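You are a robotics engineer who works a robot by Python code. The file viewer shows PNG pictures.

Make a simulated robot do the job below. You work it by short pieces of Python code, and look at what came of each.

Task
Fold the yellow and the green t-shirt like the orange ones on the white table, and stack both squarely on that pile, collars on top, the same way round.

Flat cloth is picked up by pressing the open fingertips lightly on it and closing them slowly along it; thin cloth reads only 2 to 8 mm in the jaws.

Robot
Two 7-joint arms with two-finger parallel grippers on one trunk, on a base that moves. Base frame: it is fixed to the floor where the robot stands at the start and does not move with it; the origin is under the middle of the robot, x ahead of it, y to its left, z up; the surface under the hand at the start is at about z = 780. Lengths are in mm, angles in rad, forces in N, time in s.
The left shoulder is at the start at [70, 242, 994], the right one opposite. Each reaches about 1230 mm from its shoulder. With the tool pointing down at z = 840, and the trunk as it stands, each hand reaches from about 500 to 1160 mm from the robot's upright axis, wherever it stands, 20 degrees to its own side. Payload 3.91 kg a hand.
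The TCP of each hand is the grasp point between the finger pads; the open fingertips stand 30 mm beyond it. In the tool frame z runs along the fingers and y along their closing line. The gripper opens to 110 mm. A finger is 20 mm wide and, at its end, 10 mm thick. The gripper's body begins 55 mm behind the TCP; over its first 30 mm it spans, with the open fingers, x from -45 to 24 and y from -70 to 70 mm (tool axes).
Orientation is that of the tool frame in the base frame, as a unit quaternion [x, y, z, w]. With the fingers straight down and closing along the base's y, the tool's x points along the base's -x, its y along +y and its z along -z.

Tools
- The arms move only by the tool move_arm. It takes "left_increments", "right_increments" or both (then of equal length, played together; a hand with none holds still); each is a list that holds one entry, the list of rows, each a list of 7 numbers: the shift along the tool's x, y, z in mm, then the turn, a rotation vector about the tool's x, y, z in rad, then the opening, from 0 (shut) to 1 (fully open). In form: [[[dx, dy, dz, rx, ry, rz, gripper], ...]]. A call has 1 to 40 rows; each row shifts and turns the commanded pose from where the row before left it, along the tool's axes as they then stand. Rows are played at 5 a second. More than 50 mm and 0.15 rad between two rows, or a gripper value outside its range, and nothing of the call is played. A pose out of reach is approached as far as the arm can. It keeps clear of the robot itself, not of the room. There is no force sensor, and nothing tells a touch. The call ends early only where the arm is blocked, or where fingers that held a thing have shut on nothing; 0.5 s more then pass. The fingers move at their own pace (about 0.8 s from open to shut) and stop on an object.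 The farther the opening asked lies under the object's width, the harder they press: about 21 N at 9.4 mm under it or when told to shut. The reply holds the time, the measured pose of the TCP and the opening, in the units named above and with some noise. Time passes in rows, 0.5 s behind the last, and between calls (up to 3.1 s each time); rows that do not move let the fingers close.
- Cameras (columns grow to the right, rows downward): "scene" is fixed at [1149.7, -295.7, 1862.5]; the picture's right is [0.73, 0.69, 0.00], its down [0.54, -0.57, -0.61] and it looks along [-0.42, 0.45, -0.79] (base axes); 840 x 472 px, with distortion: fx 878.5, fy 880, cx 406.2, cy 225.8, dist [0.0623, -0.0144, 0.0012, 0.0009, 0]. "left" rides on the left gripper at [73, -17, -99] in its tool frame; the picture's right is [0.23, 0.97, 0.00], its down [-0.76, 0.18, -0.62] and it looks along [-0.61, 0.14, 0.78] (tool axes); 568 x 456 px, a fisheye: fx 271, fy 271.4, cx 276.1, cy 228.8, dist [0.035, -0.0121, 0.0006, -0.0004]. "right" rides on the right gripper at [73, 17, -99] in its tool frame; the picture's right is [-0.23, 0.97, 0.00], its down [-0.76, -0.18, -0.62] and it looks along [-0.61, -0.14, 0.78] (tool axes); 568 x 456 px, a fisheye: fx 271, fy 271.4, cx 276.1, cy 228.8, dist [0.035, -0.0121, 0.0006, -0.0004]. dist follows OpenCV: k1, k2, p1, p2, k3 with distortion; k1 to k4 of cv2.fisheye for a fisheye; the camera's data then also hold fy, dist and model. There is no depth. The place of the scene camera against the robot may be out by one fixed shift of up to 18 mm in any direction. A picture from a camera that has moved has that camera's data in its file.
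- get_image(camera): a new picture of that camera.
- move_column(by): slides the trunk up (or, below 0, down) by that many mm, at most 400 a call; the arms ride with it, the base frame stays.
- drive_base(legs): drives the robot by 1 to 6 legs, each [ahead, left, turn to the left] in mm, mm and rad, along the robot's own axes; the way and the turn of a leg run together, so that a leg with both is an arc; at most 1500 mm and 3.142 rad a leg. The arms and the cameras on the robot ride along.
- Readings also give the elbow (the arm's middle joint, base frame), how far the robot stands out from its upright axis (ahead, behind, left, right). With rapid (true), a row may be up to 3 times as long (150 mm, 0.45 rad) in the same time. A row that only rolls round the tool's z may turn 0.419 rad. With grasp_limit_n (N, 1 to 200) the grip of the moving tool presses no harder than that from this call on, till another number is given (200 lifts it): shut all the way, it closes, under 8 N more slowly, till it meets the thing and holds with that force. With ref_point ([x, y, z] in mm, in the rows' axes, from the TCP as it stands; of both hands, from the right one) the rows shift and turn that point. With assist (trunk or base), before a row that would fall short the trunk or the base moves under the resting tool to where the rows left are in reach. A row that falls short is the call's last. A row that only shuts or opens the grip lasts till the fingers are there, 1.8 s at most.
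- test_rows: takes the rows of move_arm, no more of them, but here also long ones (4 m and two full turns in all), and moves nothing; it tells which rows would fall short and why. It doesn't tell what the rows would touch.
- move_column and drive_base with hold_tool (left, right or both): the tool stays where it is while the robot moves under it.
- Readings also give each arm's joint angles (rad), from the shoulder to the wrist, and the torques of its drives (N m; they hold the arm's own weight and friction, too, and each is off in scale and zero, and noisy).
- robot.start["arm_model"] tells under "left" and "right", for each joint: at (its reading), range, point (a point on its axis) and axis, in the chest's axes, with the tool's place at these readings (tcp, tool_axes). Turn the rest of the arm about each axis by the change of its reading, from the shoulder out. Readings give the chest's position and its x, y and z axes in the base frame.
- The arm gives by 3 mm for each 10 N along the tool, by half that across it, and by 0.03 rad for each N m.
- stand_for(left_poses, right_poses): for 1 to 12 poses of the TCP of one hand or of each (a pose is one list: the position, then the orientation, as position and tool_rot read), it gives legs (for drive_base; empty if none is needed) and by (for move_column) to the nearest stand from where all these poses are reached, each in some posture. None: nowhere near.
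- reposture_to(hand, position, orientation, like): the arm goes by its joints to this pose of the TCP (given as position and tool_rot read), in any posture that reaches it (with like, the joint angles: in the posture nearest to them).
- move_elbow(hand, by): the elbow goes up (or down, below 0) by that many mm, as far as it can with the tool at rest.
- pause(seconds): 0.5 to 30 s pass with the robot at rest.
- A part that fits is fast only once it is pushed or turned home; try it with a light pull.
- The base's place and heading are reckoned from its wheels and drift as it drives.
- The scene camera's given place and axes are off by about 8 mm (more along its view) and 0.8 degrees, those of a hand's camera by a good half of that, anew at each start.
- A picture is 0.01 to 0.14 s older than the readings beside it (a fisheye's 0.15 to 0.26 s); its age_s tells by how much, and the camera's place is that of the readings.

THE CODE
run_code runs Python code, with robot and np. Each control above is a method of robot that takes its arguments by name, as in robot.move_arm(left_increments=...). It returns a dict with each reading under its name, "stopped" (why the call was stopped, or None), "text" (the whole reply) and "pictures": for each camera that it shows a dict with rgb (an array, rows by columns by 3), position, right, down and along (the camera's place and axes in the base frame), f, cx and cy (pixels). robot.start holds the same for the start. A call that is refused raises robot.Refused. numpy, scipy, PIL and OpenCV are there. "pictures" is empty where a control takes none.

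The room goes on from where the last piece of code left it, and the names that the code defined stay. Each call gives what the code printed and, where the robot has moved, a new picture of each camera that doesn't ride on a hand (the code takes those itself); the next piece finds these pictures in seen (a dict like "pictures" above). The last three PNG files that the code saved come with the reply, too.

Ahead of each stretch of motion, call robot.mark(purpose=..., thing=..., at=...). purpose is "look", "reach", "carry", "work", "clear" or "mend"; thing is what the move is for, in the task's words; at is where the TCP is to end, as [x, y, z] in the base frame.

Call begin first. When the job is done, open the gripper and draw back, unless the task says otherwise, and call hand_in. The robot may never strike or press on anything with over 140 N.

Request:
begin()

```text
The code runs in /workdir/runs/start0.
t: 0.0
left_position: [705.6, 593.0, 1044.1]
left_tool_rot: [-0.001, 1.0, 0.0, 0.0]
left_grip_width: 110.0
left_joint angles: [2.4, 1.222, -2.149, 1.66, 1.845, -1.754, 0.386]
left_joint torques: [30.27, -29.85, 19.53, -4.39, -0.18, -0.29, 0.06]
left_elbow: [229.0, 740.0, 1138.0]
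right_position: [634.7, -92.3, 1103.1]
right_tool_rot: [0.0, 1.0, -0.001, -0.001]
right_grip_width: 110.0
right_joint angles: [2.098, 0.689, -1.6, 1.941, -1.084, 1.702, -1.862]
right_joint torques: [38.72, -6.25, 15.23, -6.89, -0.11, 0.13, -0.06]
right_elbow: [452.0, -558.0, 1214.0]
trunk travel left (down, up): [-439.0, 501.0]
robot x, y, heading: [0.3, 2.5, 0.001]
stands out: [760.0, 270.0, 830.0, 630.0]
chest position: [8.2, 2.5, 992.9]
chest axes: [[1.0, -0.0001, -0.0082], [0.0001, 1.0, -0.0026], [0.0082, 0.0026, 1.0]]
at 0 s; pictures: scene
```

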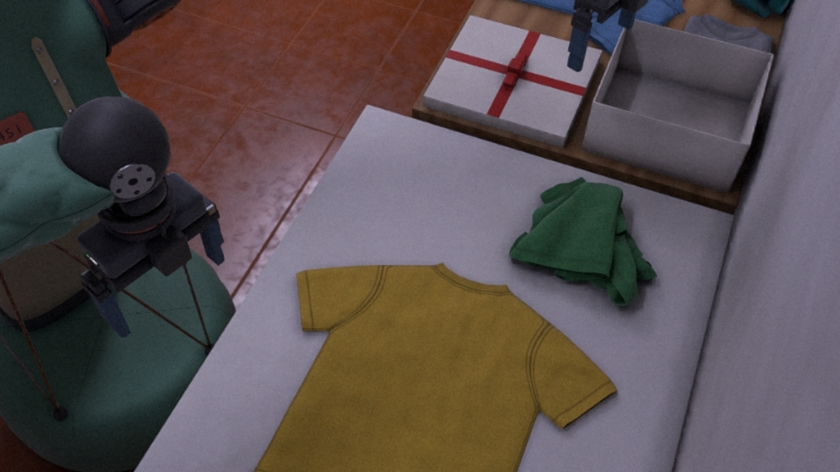

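```python
from PIL import Image
import json
print({k:(v if k not in('pictures','text','arm_model') else '...') for k,v in robot.start.items()})
print(robot.start['arm_model'])
P={}
for c in ['left','right','scene']:
    r=robot.get_image(camera=c)
    p=r['pictures'][c]; P[c]=p
    print(c,{k:v for k,v in p.items() if k!='rgb'})
    im=Image.fromarray(p['rgb']); im=im.resize((im.width*2,im.height*2),Image.LANCZOS); im.save(f'{c}0.png')
```

```text
{'stopped': None, 'text': '...', 't': 0.0, 'left_position': [705.6, 593.0, 1044.1], 'left_tool_rot': [-0.001, 1.0, 0.0, 0.0], 'left_grip_width': 110.0, 'left_joint angles': [2.4, 1.222, -2.149, 1.66, 1.845, -1.754, 0.386], 'left_joint torques': [30.27, -29.85, 19.53, -4.39, -0.18, -0.29, 0.06], 'left_elbow': [229.0, 740.0, 1138.0], 'right_position': [634.7, -92.3, 1103.1], 'right_tool_rot': [0.0, 1.0, -0.001, -0.001], 'right_grip_width': 110.0, 'right_joint angles': [2.098, 0.689, -1.6, 1.941, -1.084, 1.702, -1.862], 'right_joint torques': [38.72, -6.25, 15.23, -6.89, -0.11, 0.13, -0.06], 'right_elbow': [452.0, -558.0, 1214.0], 'trunk travel left (down, up)': [-439.0, 501.0], 'robot x, y, heading': [0.3, 2.5, 0.001], 'stands out': [760.0, 270.0, 830.0, 630.0], 'chest position': [8.2, 2.5, 992.9], 'chest axes': [[1.0, -0.0001, -0.0082], [0.0001, 1.0, -0.0026], [0.0082, 0.0026, 1.0]], 'pictures': '...', 'arm_model': '...'}
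{'left': {'at': [2.4, 1.22225, -2.14815, 1.65981, 1.84411, -1.75423, 0.38537], 'range': [[-1.15192, 2.96706], [-0.40143, 2.56563], [-2.56563, 2.56563], [0.03491, 2.51327], [-2.86234, 2.86234], [-2.00713, 2.00713], [-3.00197, 3.00197]], 'point': [[61.8, 153.3, 1.6], [61.8, 240.0, 1.9], [98.9, 392.3, 43.4], [220.1, 737.3, 148.5], [376.7, 712.1, 189.9], [685.2, 586.8, 256.2], [686.1, 587.1, 201.3]], 'axis': [[0.0, -1.0, -0.0026], [-0.7429, -0.0017, 0.6694], [-0.2286, -0.9392, -0.2561], [0.2792, 0.1888, -0.9415], [-0.9087, 0.369, -0.1955], [-0.3743, -0.9272, -0.0101], [-0.0161, -0.0044, 0.9999]], 'slides': [False, False, False, False, False, False, False], 'tcp': [688.2, 587.7, 66.3], 'tool_axes': [[-0.9999, -0.0016, -0.0161], [-0.0016, 1.0, 0.0044], [0.0161, 0.0044, -0.9999]]}, 'right': {'at': [2.09736, 0.68871, -1.59977, 1.94081, -1.08437, 1.70205, -1.86279], 'range': [[-1.15192, 2.96706], [-0.40143, 2.56563], [-2.56563, 2.56563], [0.03491, 2.51327], [-2.86234, 2.86234], [-2.00713, 2.00713], [-3.00197, 3.00197]], 'point': [[61.8, -158.4, 0.8], [61.8, -245.0, 0.6], [169.6, -348.3, 64.2], [441.9, -560.7, 223.7], [517.7, -420.8, 263.4], [613.8, -98.6, 310.6], [614.6, -98.4, 255.6]], 'axis': [[0.0, -1.0, -0.0026], [0.5096, 0.0022, -0.8604], [0.6643, -0.6366, 0.3918], [-0.4936, 0.0201, 0.8695], [0.2832, 0.949, 0.1388], [-0.9577, 0.2876, -0.0127], [0.0145, 0.004, -0.9999]], 'slides': [False, False, False, False, False, False, False], 'tcp': [616.6, -97.9, 120.6], 'tool_axes': [[-0.9999, -0.0002, -0.0145], [-0.0003, 1.0, 0.004], [0.0145, 0.004, -0.9999]]}}
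left {'position': array([ 632.4,  575.6, 1143. ]), 'right': array([-2.297e-01,  9.733e-01, -7.000e-04]), 'down': array([0.7621, 0.1803, 0.6217]), 'along': array([ 0.6052,  0.1423, -0.7832]), 'f': 271.0, 'cx': 276.1, 'cy': 228.8, 'fy': 271.4, 'dist': array([ 0.035 , -0.0121,  0.0006, -0.0004]), 'model': 'fisheye', 'age_s': 0.174}
right {'position': array([ 562. ,  -75.3, 1202. ]), 'right': array([ 0.226 ,  0.9741, -0.0024]), 'down': array([ 0.7638, -0.1757,  0.621 ]), 'along': array([ 0.6046, -0.1421, -0.7838]), 'f': 271.0, 'cx': 276.1, 'cy': 228.8, 'fy': 271.4, 'dist': array([ 0.035 , -0.0121,  0.0006, -0.0004]), 'model': 'fisheye', 'age_s': 0.239}
scene {'position': array([1149.7, -295.7, 1862.5]), 'right': array([0.7279, 0.6856, 0.    ]), 'down': array([ 0.5409, -0.5743, -0.6145]), 'along': array([-0.4213,  0.4473, -0.7889]), 'f': 878.5, 'cx': 406.2, 'cy': 225.8, 'fy': 880.0, 'dist': array([ 0.0623, -0.0144,  0.0012,  0.0009,  0.    ]), 'model': 'radial', 'age_s': 0.079}
at 0 s; pictures: left0.png, right0.png, scene0.png
```

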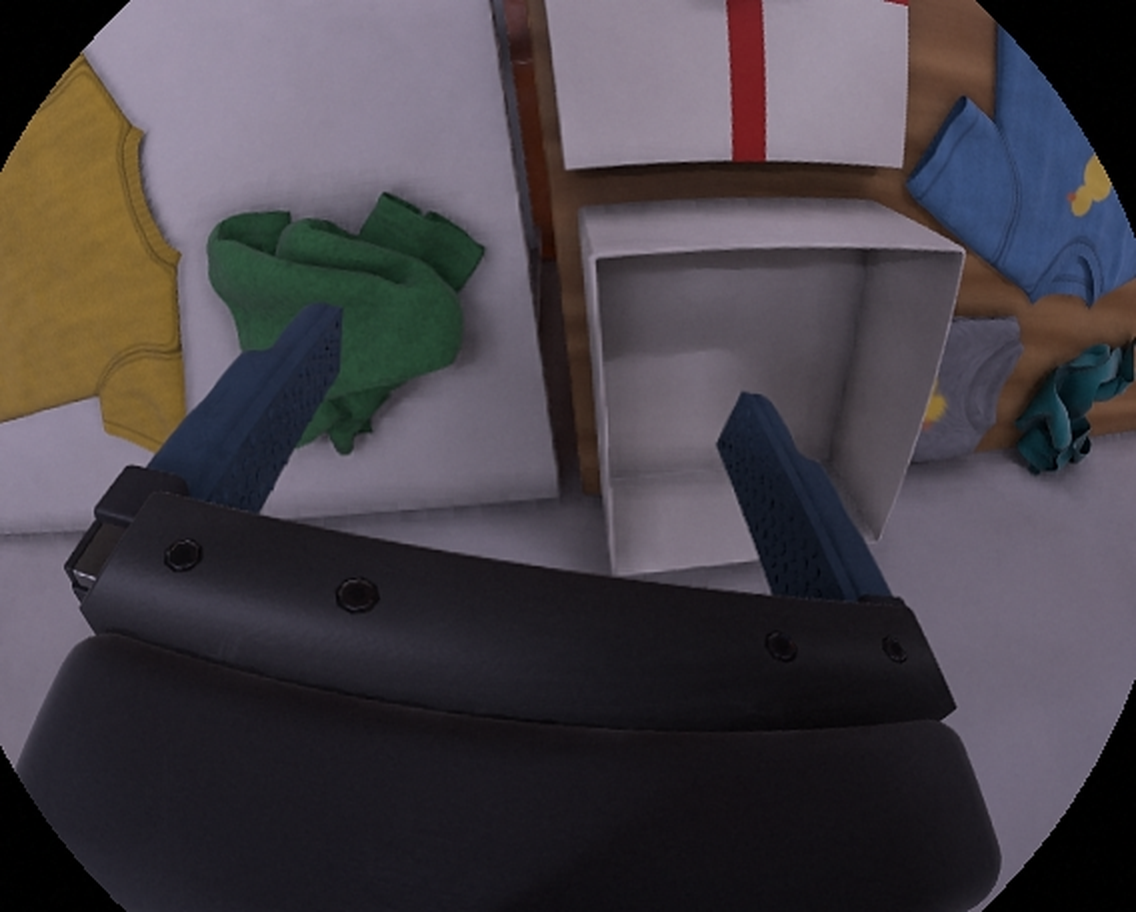

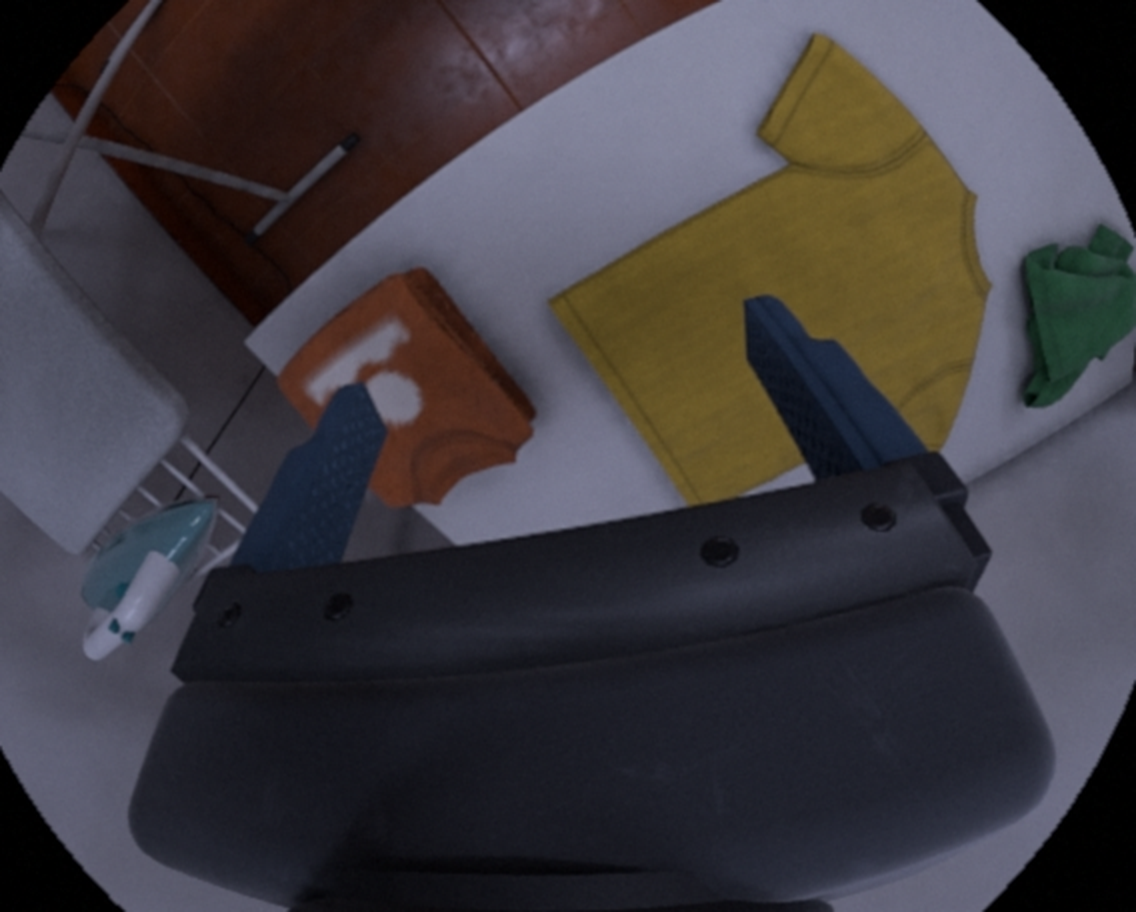

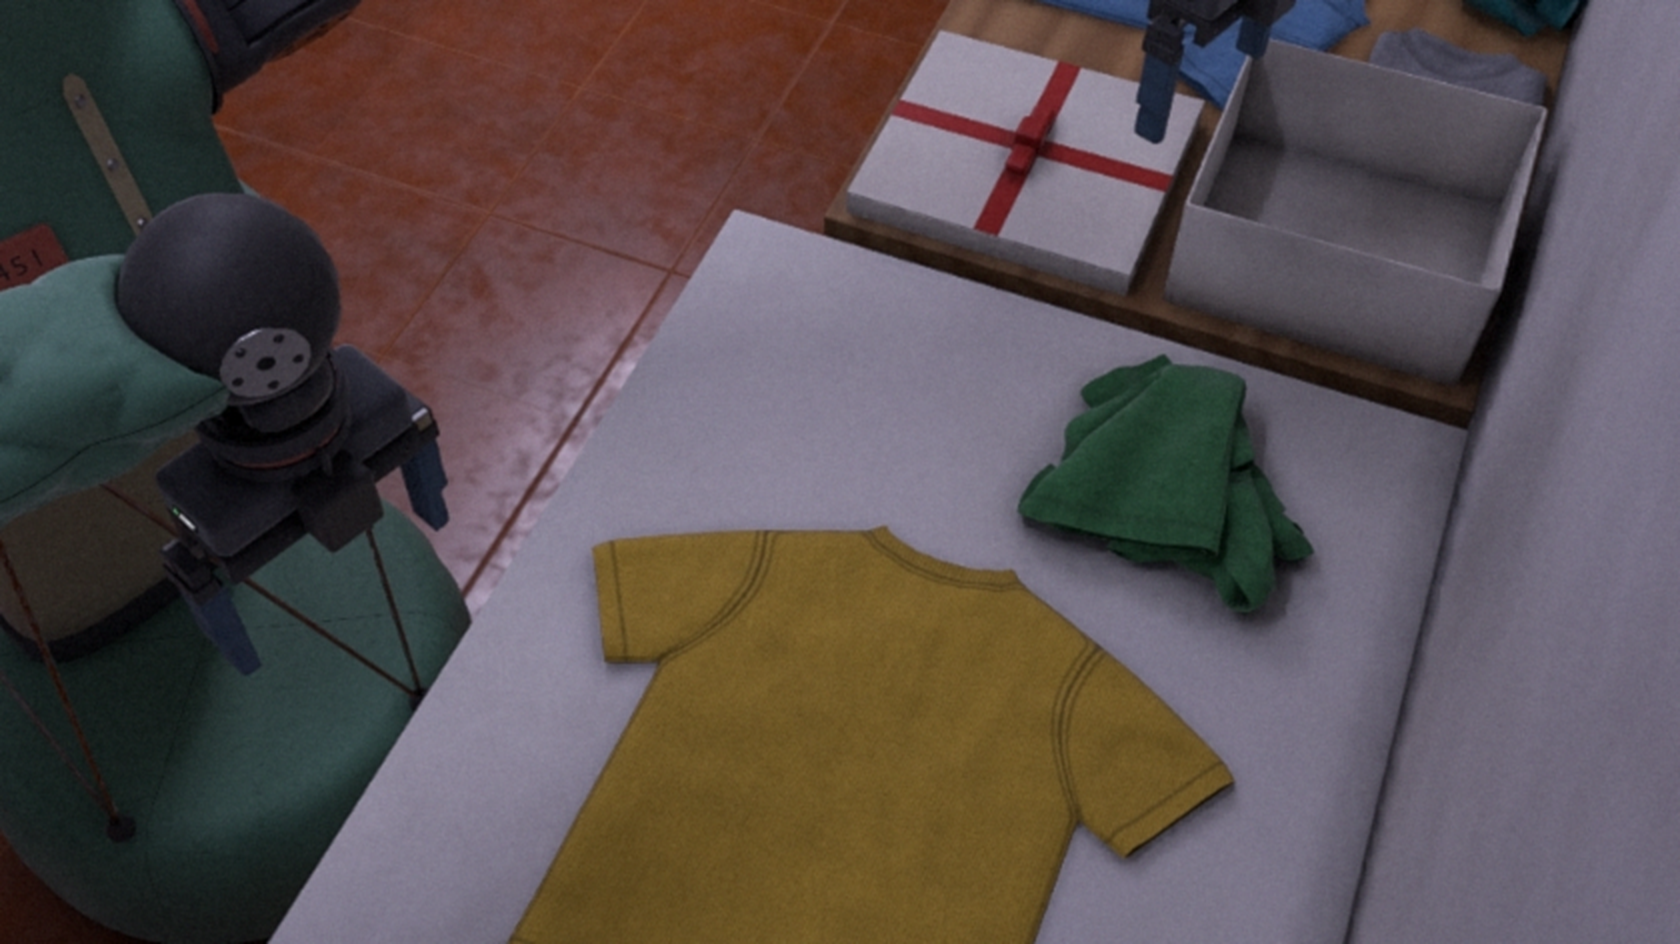

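```python
import cv2
from PIL import ImageDraw
from scipy.spatial.transform import Rotation as Rot
def proj(p,X):
    X=np.asarray(X,float); d=X-p['position']
    x=d@p['right']; y=d@p['down']; z=d@p['along']
    k=p['dist']
    if p['model']=='fisheye':
        r=np.hypot(x,y)+1e-9; th=np.arctan2(r,z)
        td=th*(1+k[0]*th**2+k[1]*th**4+k[2]*th**6+k[3]*th**8)
        u=td*x/r; v=td*y/r
        bad=th>1.35
    else:
        a=x/z;b=y/z;r2=a*a+b*b
        f=1+k[0]*r2+k[1]*r2**2+k[4]*r2**3
        u=a*f+2*k[2]*a*b+k[3]*(r2+2*a*a); v=b*f+k[2]*(r2+2*b*b)+2*k[3]*a*b
        bad=(z<=0)|(r2>1)
    U=np.stack([p['f']*u+p['cx'],p['fy']*v+p['cy']],-1)
    return np.where(np.asarray(bad)[...,None],-1000,U)
def ray(p,u,v):
    K=np.array([[p['f'],0,p['cx']],[0,p['fy'],p['cy']],[0,0,1]])
    pt=np.array([[[u,v]]],float)
    if p['model']=='fisheye':
        a=(u-p['cx'])/p['f'];b=(v-p['cy'])/p['fy'];td=np.hypot(a,b)+1e-12;th=td;k=p['dist']
        for i in range(20): th=td/(1+k[0]*th**2+k[1]*th**4+k[2]*th**6+k[3]*th**8)
        c=np.array([np.sin(th)*a/td,np.sin(th)*b/td,np.cos(th)])
    else:
        a,b=cv2.undistortPoints(pt,K,np.array(p['dist']))[0,0]; c=np.array([a,b,1])
    d=c[0]*p['right']+c[1]*p['down']+c[2]*p['along']; return d/np.linalg.norm(d)
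def bp(p,u,v,z=780):
    d=ray(p,u,v); return p['position']+d*(z-p['position'][2])/d[2]
def tri(obs):
    A=np.zeros((3,3));b=np.zeros(3)
    for p,u,v in obs:
        d=ray(p,u,v);M=np.eye(3)-np.outer(d,d);A+=M;b+=M@p['position']
    X=np.linalg.solve(A,b)
    return X,[float(np.linalg.norm(np.cross(X-p['position'],ray(p,u,v)))) for p,u,v in obs]
def ortho(p,name=None,z=780,xr=(350,1200),yr=(-700,650),s=1.0,grid=50,gain=1.4,pts=None):
    # up = +x, left = +y
    xs=np.arange(xr[1],xr[0],-1/s); ys=np.arange(yr[1],yr[0],-1/s)
    Y,X=np.meshgrid(ys,xs); W=np.stack([X,Y,np.full_like(X,z)],-1)
    U=proj(p,W).astype(np.float32)
    im=cv2.remap(p['rgb'],U[...,0],U[...,1],cv2.INTER_CUBIC)
    raw=im.copy()
    im=np.clip(im.astype(float)*gain,0,255).astype(np.uint8)
    I=Image.fromarray(im);D=ImageDraw.Draw(I,'RGBA')
    if grid:
        for x in range(int(np.ceil(xr[0]/grid)*grid),xr[1],grid):
            r=(xr[1]-x)*s; D.line([(0,r),(I.width,r)],fill=(0,255,255,70 if x%100==0 else 30)); D.text((2,r-10),str(x),fill=(255,255,0,255))
        for y in range(int(np.ceil(yr[0]/grid)*grid),yr[1],grid):
            c=(yr[1]-y)*s; D.line([(c,0),(c,I.height)],fill=(0,255,255,70 if y%100==0 else 30)); D.text((c+2,2),str(y),fill=(255,255,0,255))
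    if pts is not None:
        for q in pts:
            c=(yr[1]-q[1])*s;r=(xr[1]-q[0])*s;D.ellipse([c-3,r-3,c+3,r+3],outline=(255,0,0,255))
    if name: I.save(name)
    return raw
ortho(P['scene'],'o_s.png');ortho(P['right'],'o_r.png',gain=1.8);ortho(P['left'],'o_l.png')
```

```text
at 0 s; pictures: o_s.png, o_r.png, o_l.png
```

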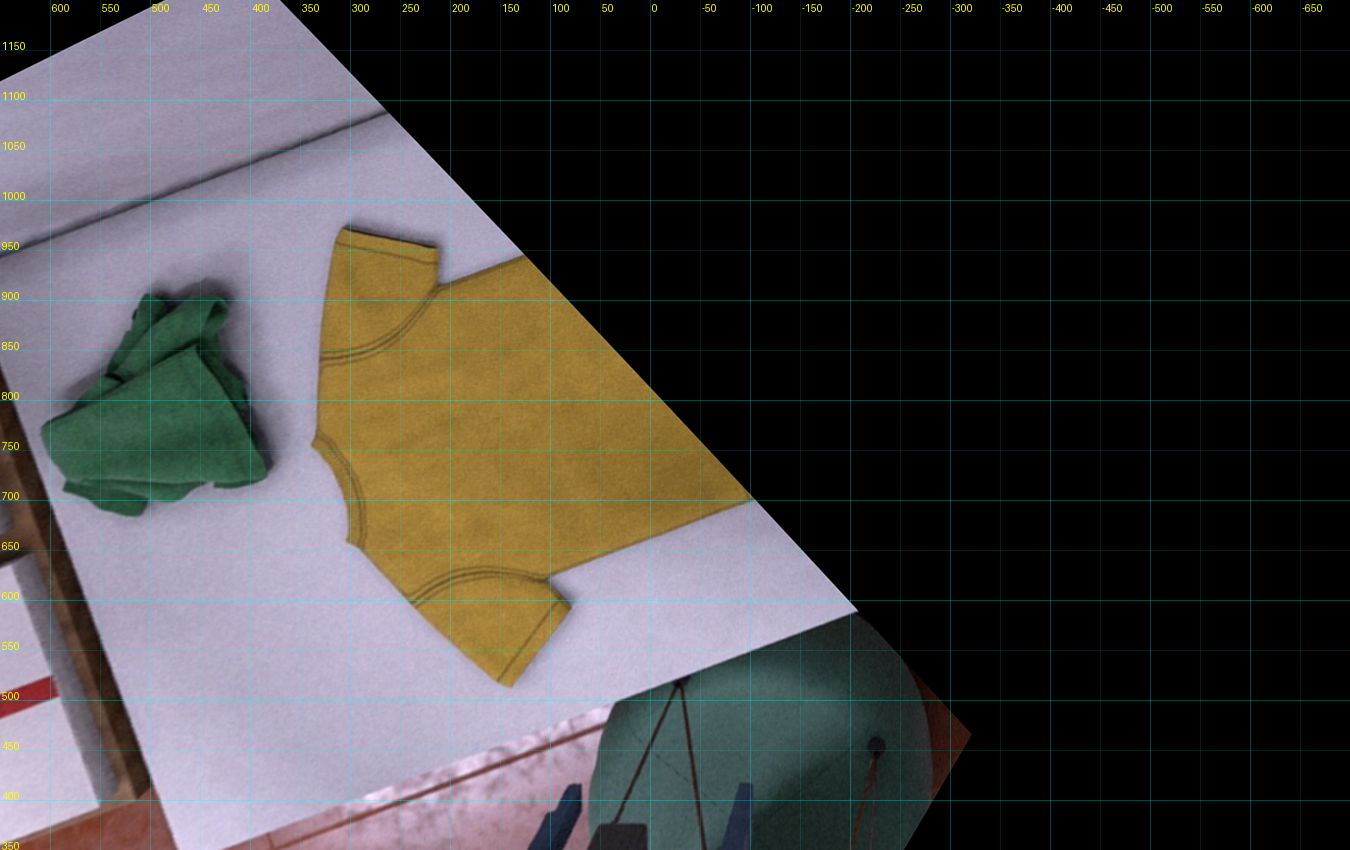

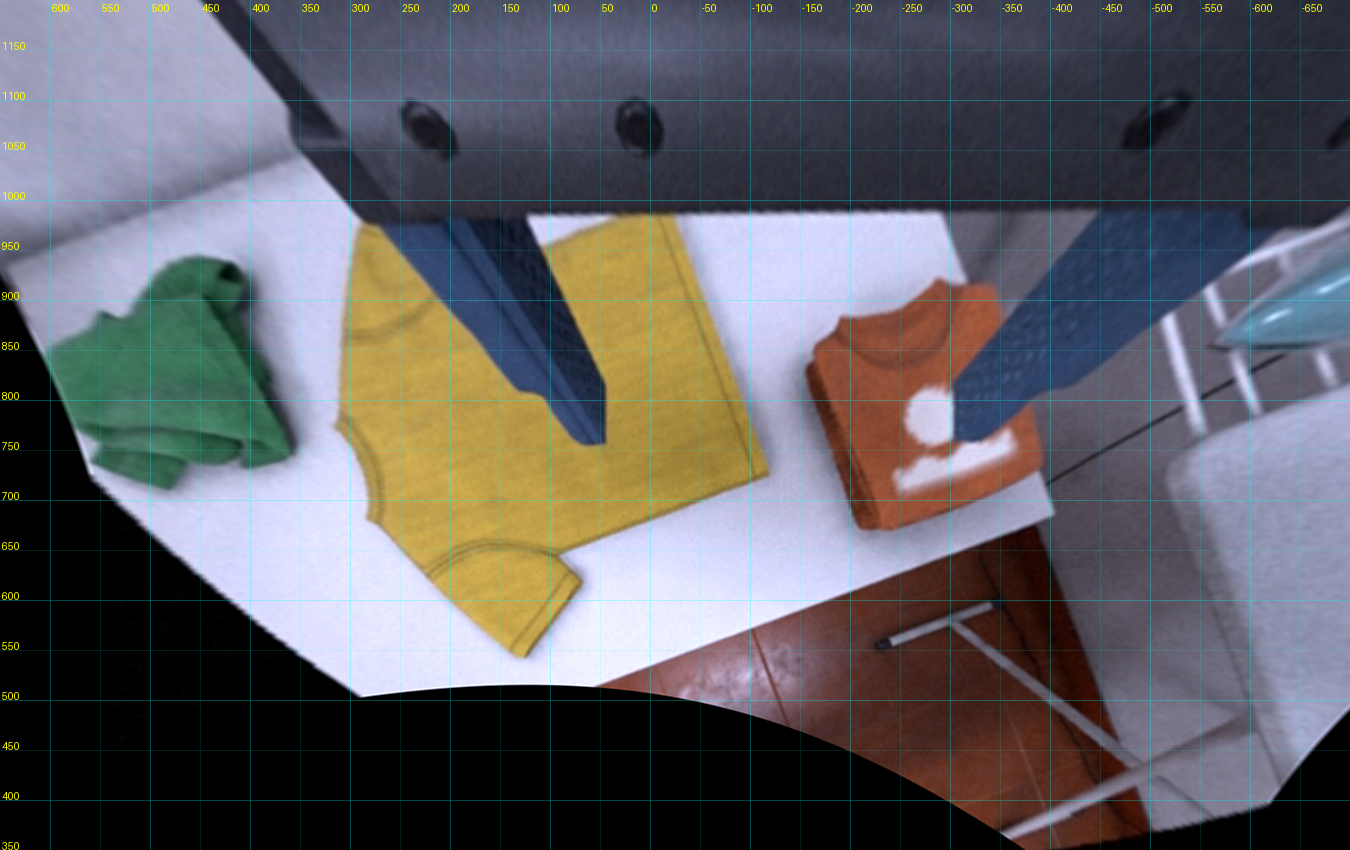

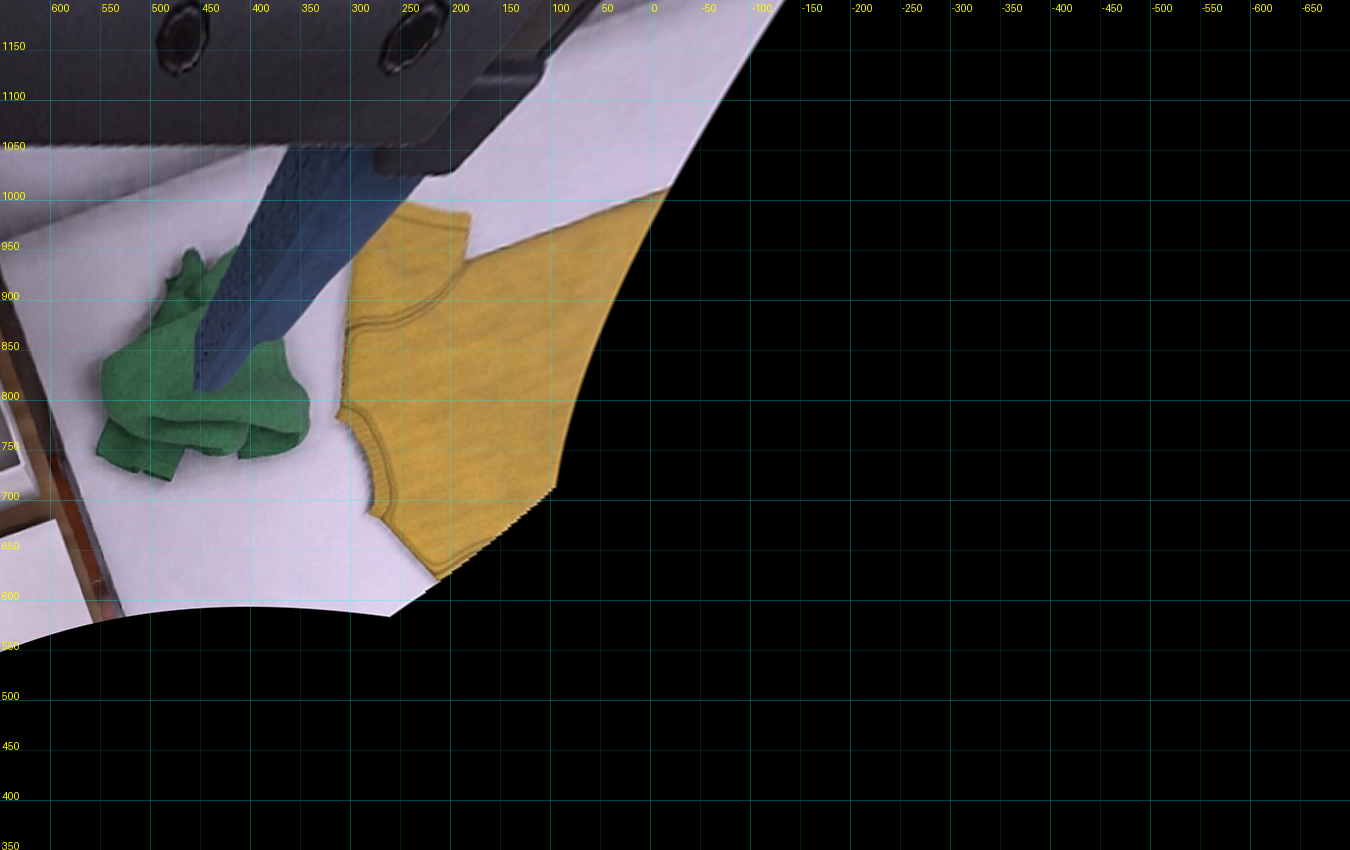

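```python
import time
def snap(c,n=4):
    ims=[]
    for i in range(n):
        r=robot.get_image(camera=c); p=r['pictures'][c]; ims.append(p['rgb'].astype(float))
    p=dict(p); p['rgb']=np.clip(np.mean(ims,0)+.5,0,255).astype(np.uint8); p['cam']=c
    p['rd']={k:v for k,v in r.items() if k not in('pictures','text')}
    return p
t0=time.time()
P0={c:snap(c,6) for c in ['left','right','scene']}
print(time.time()-t0,P0['scene']['rd'])
def crop(p,box,s,name,gain=1.6,step=20,pts=None):
    x0,y0,x1,y1=box
    M=np.array([[s,0,-x0*s],[0,s,-y0*s]],float)
    im=cv2.warpAffine(p['rgb'],M,(int((x1-x0)*s),int((y1-y0)*s)),flags=cv2.INTER_CUBIC)
    I=Image.fromarray(np.clip(im*float(gain),0,255).astype(np.uint8));D=ImageDraw.Draw(I,'RGBA')
    if step:
        for x in range(-(-x0//step)*step,x1,step):
            D.line([((x-x0)*s,0),((x-x0)*s,I.height)],fill=(0,255,255,40));D.text(((x-x0)*s+2,2),str(x),fill=(255,255,0,255))
        for y in range(-(-y0//step)*step,y1,step):
            D.line([(0,(y-y0)*s),(I.width,(y-y0)*s)],fill=(0,255,255,40));D.text((2,(y-y0)*s+2),str(y),fill=(255,255,0,255))
    if pts is not None:
        for q in pts:
            c=(q[0]-x0)*s;r=(q[1]-y0)*s;D.ellipse([c-3,r-3,c+3,r+3],outline=(255,0,0,255))
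    if name:I.save(name)
    return I
crop(P0['right'],(110,110,300,280),6,'a.png',gain=2.0)
crop(P0['scene'],(490,160,680,325),6,'b.png',gain=2.0)
crop(P0['left'],(80,80,270,245),6,'c.png',gain=2.0)
```

```text
5.470181465148926 {'stopped': None, 'taken': ''}
at 0 s; pictures: a.png, b.png, c.png
```

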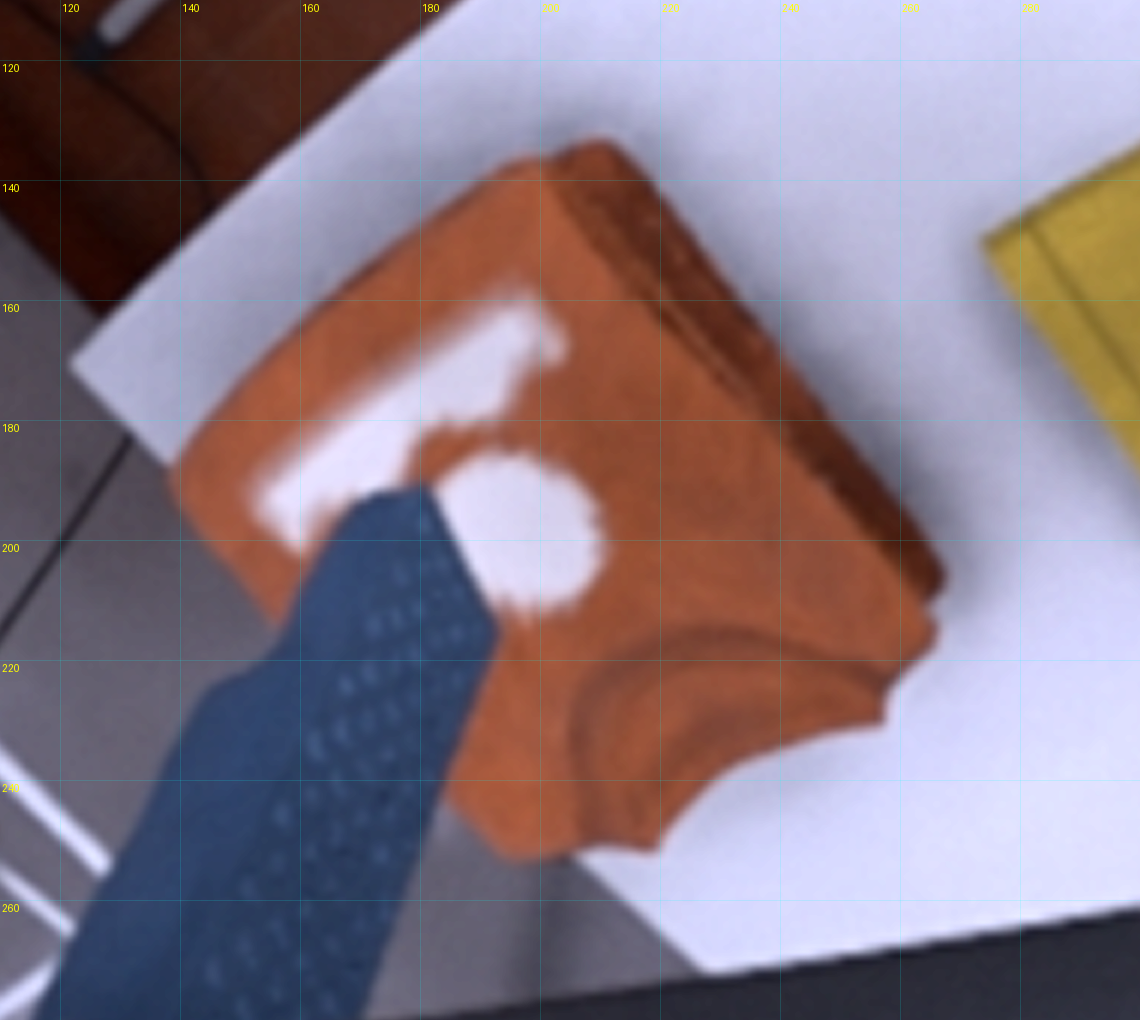

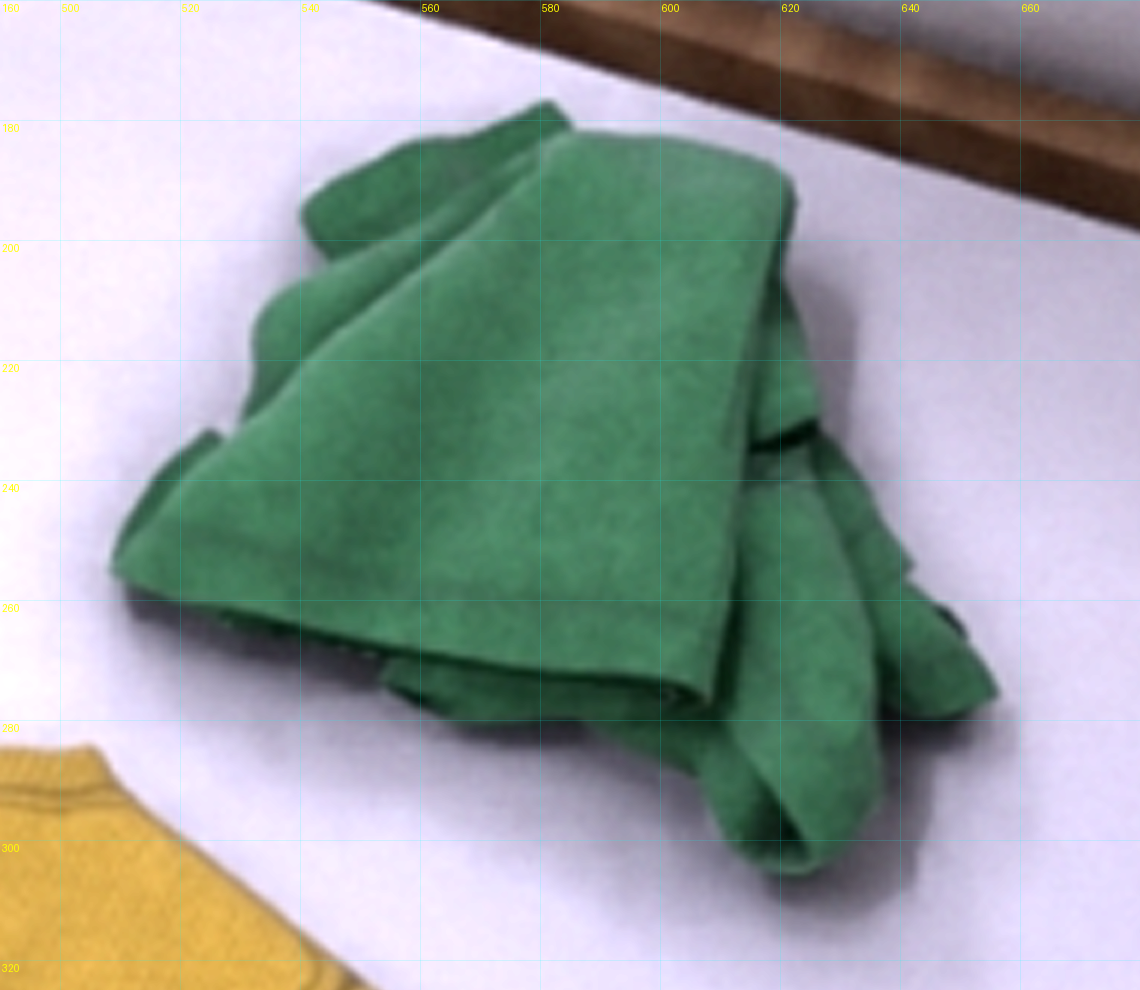

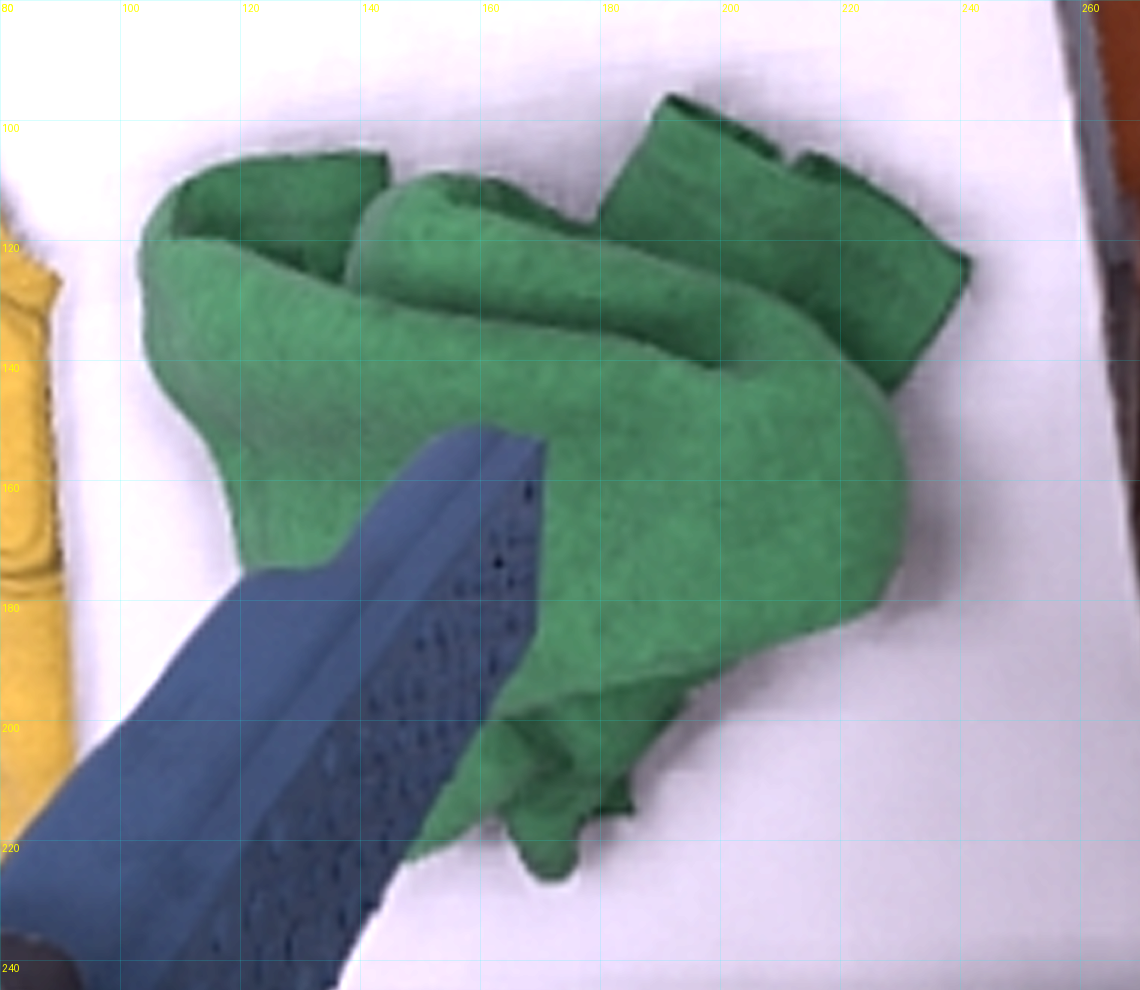

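```python
crop(P0['scene'],(280,240,640,472),4,'a.png',gain=1.6)
crop(P0['right'],(260,0,568,260),4.5,'b.png',gain=2.0)
crop(P0['left'],(0,0,300,280),4,'c.png',gain=1.5)
```

```text
at 0 s; pictures: a.png, b.png, c.png
```

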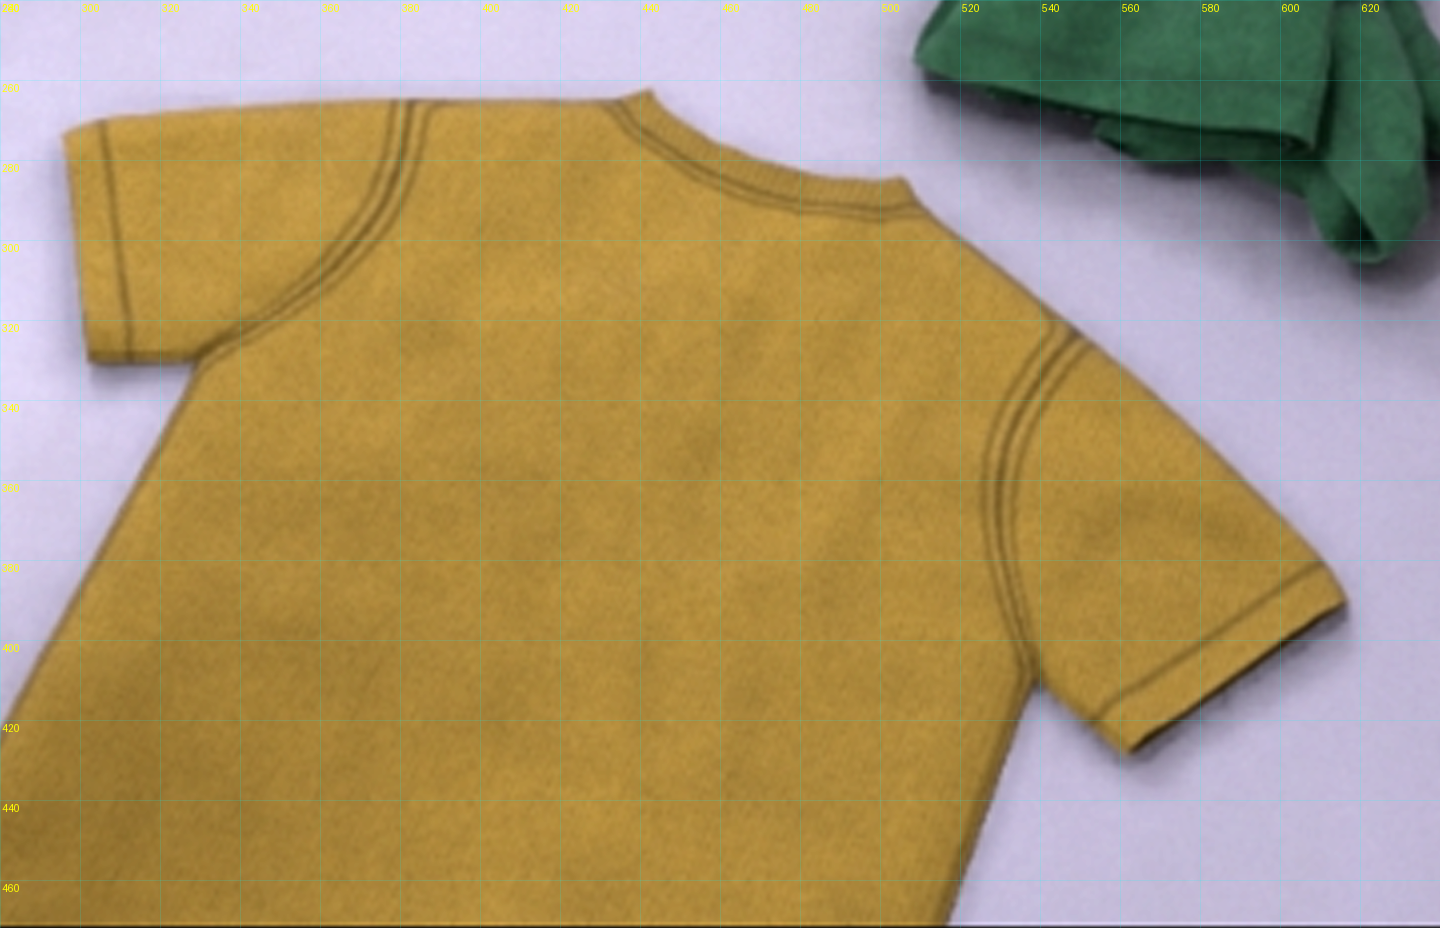

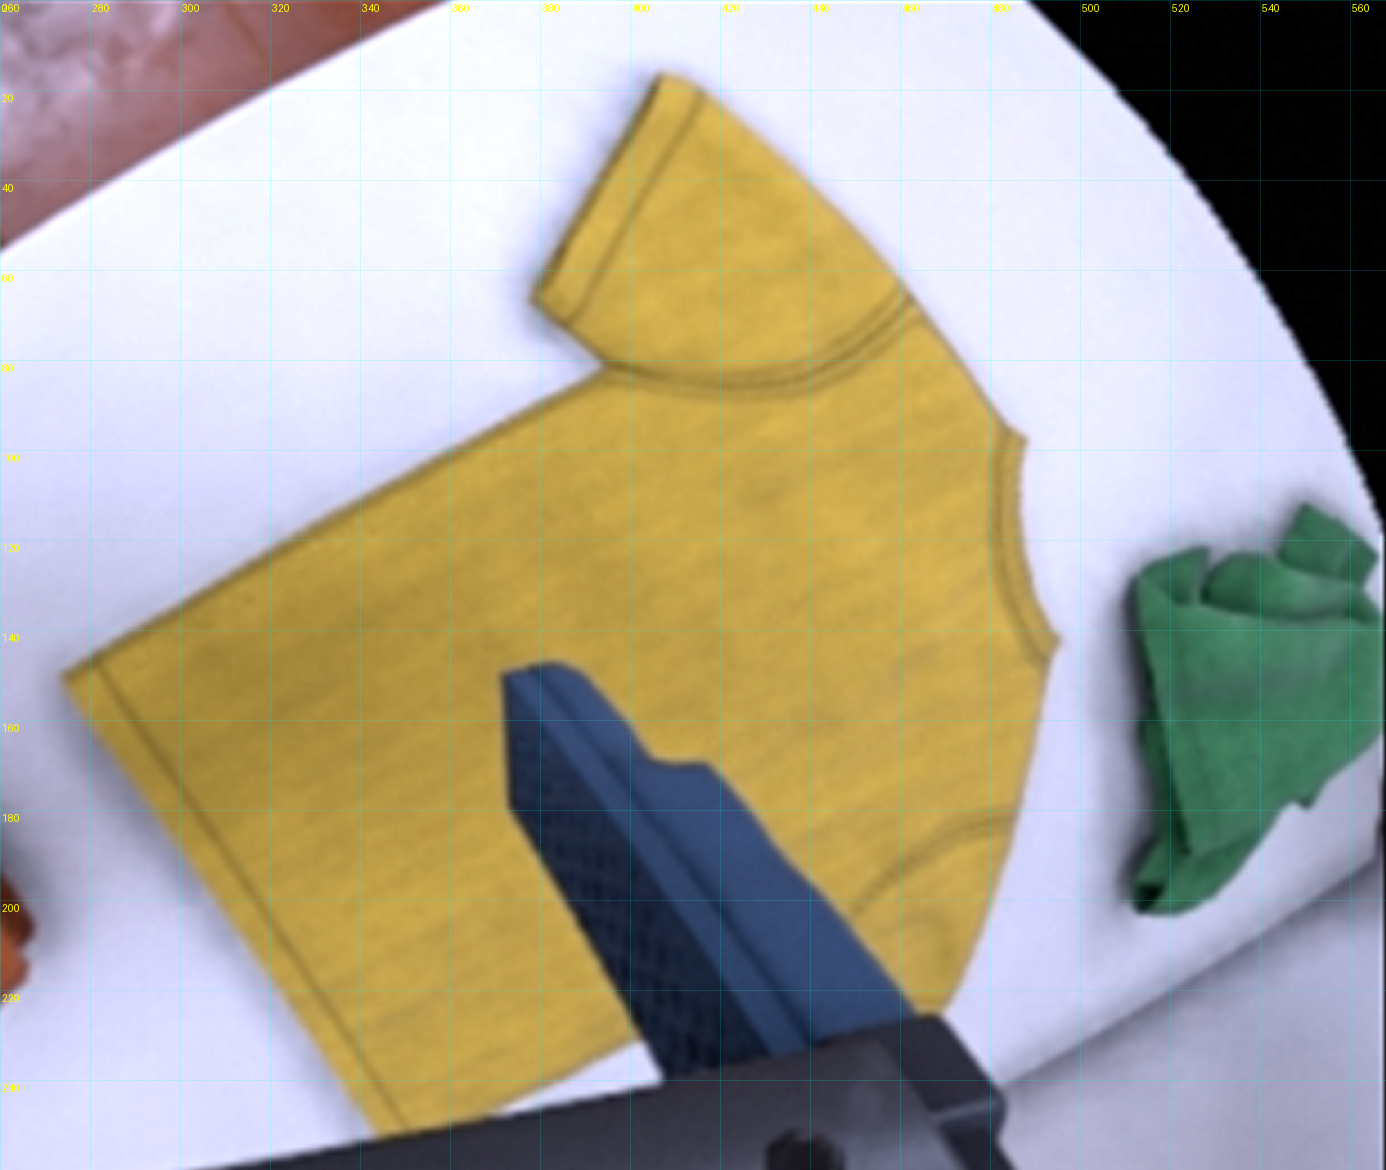

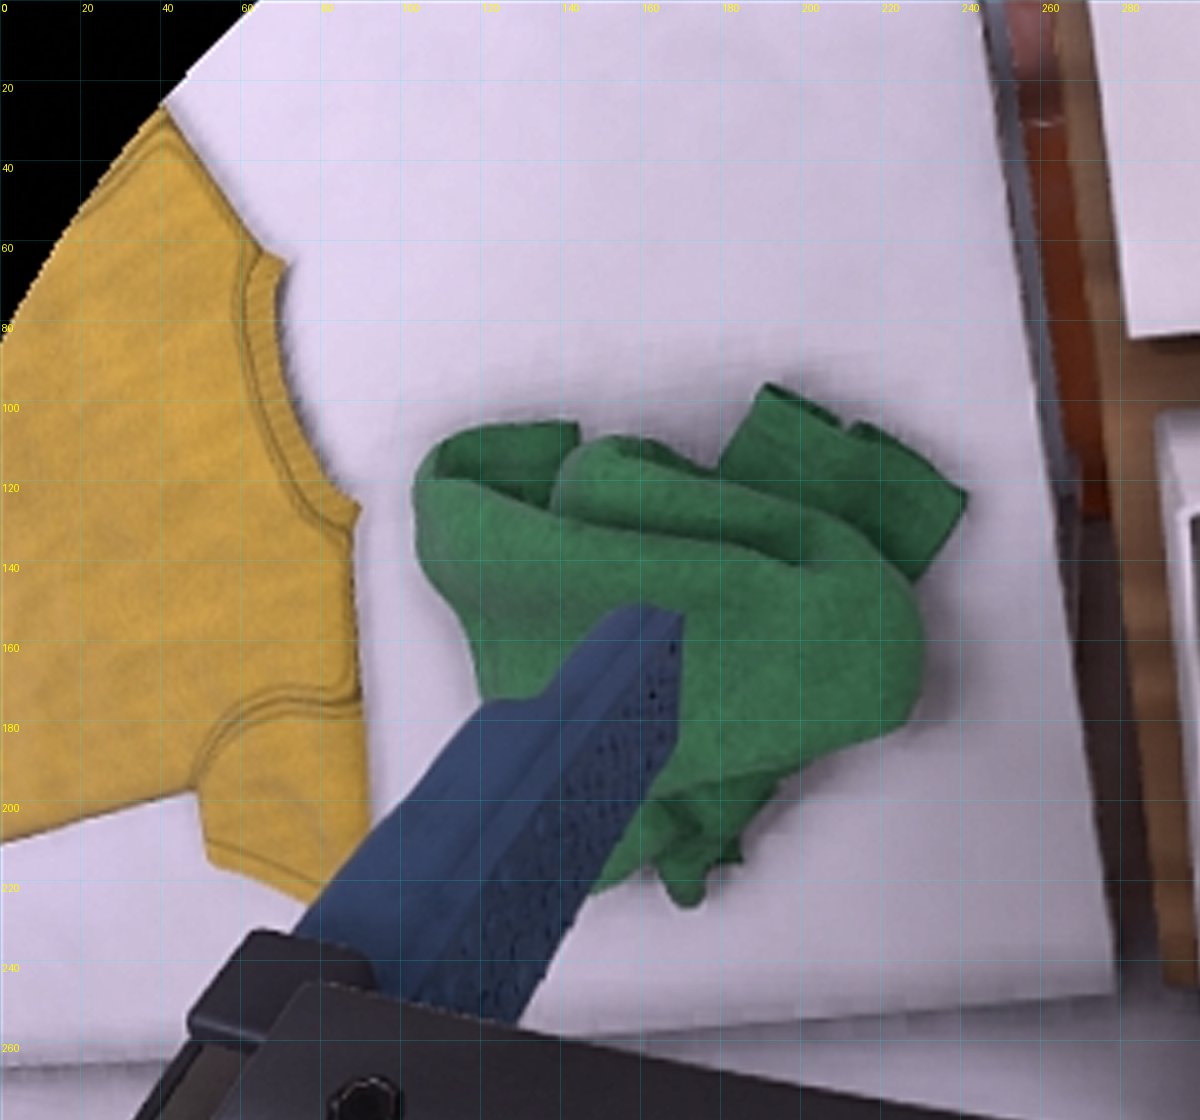

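```python
def tips(pos,q,w=110):
    R=Rot.from_quat(q).as_matrix();o=[]
    for sy in(-1,1):
        for sx in(-1,1):
            for t in(0,10):
                o.append(np.array(pos)+R@np.array([sx*10,sy*(w/2+t),30]))
    return np.array(o)
S=robot.start
tr=tips(S['right_position'],S['right_tool_rot']);tl=tips(S['left_position'],S['left_tool_rot'])
crop(P0['scene'],(70,190,250,350),6,'a.png',gain=2.5,step=10,pts=proj(P0['scene'],tr))
crop(P0['scene'],(540,0,680,100),7,'b.png',gain=2.0,step=10,pts=proj(P0['scene'],tl))
crop(P0['right'],(140,130,420,300),4.5,'c.png',gain=2.0,step=10,pts=proj(P0['right'],tr))
```

```text
at 0 s; pictures: a.png, b.png, c.png
```

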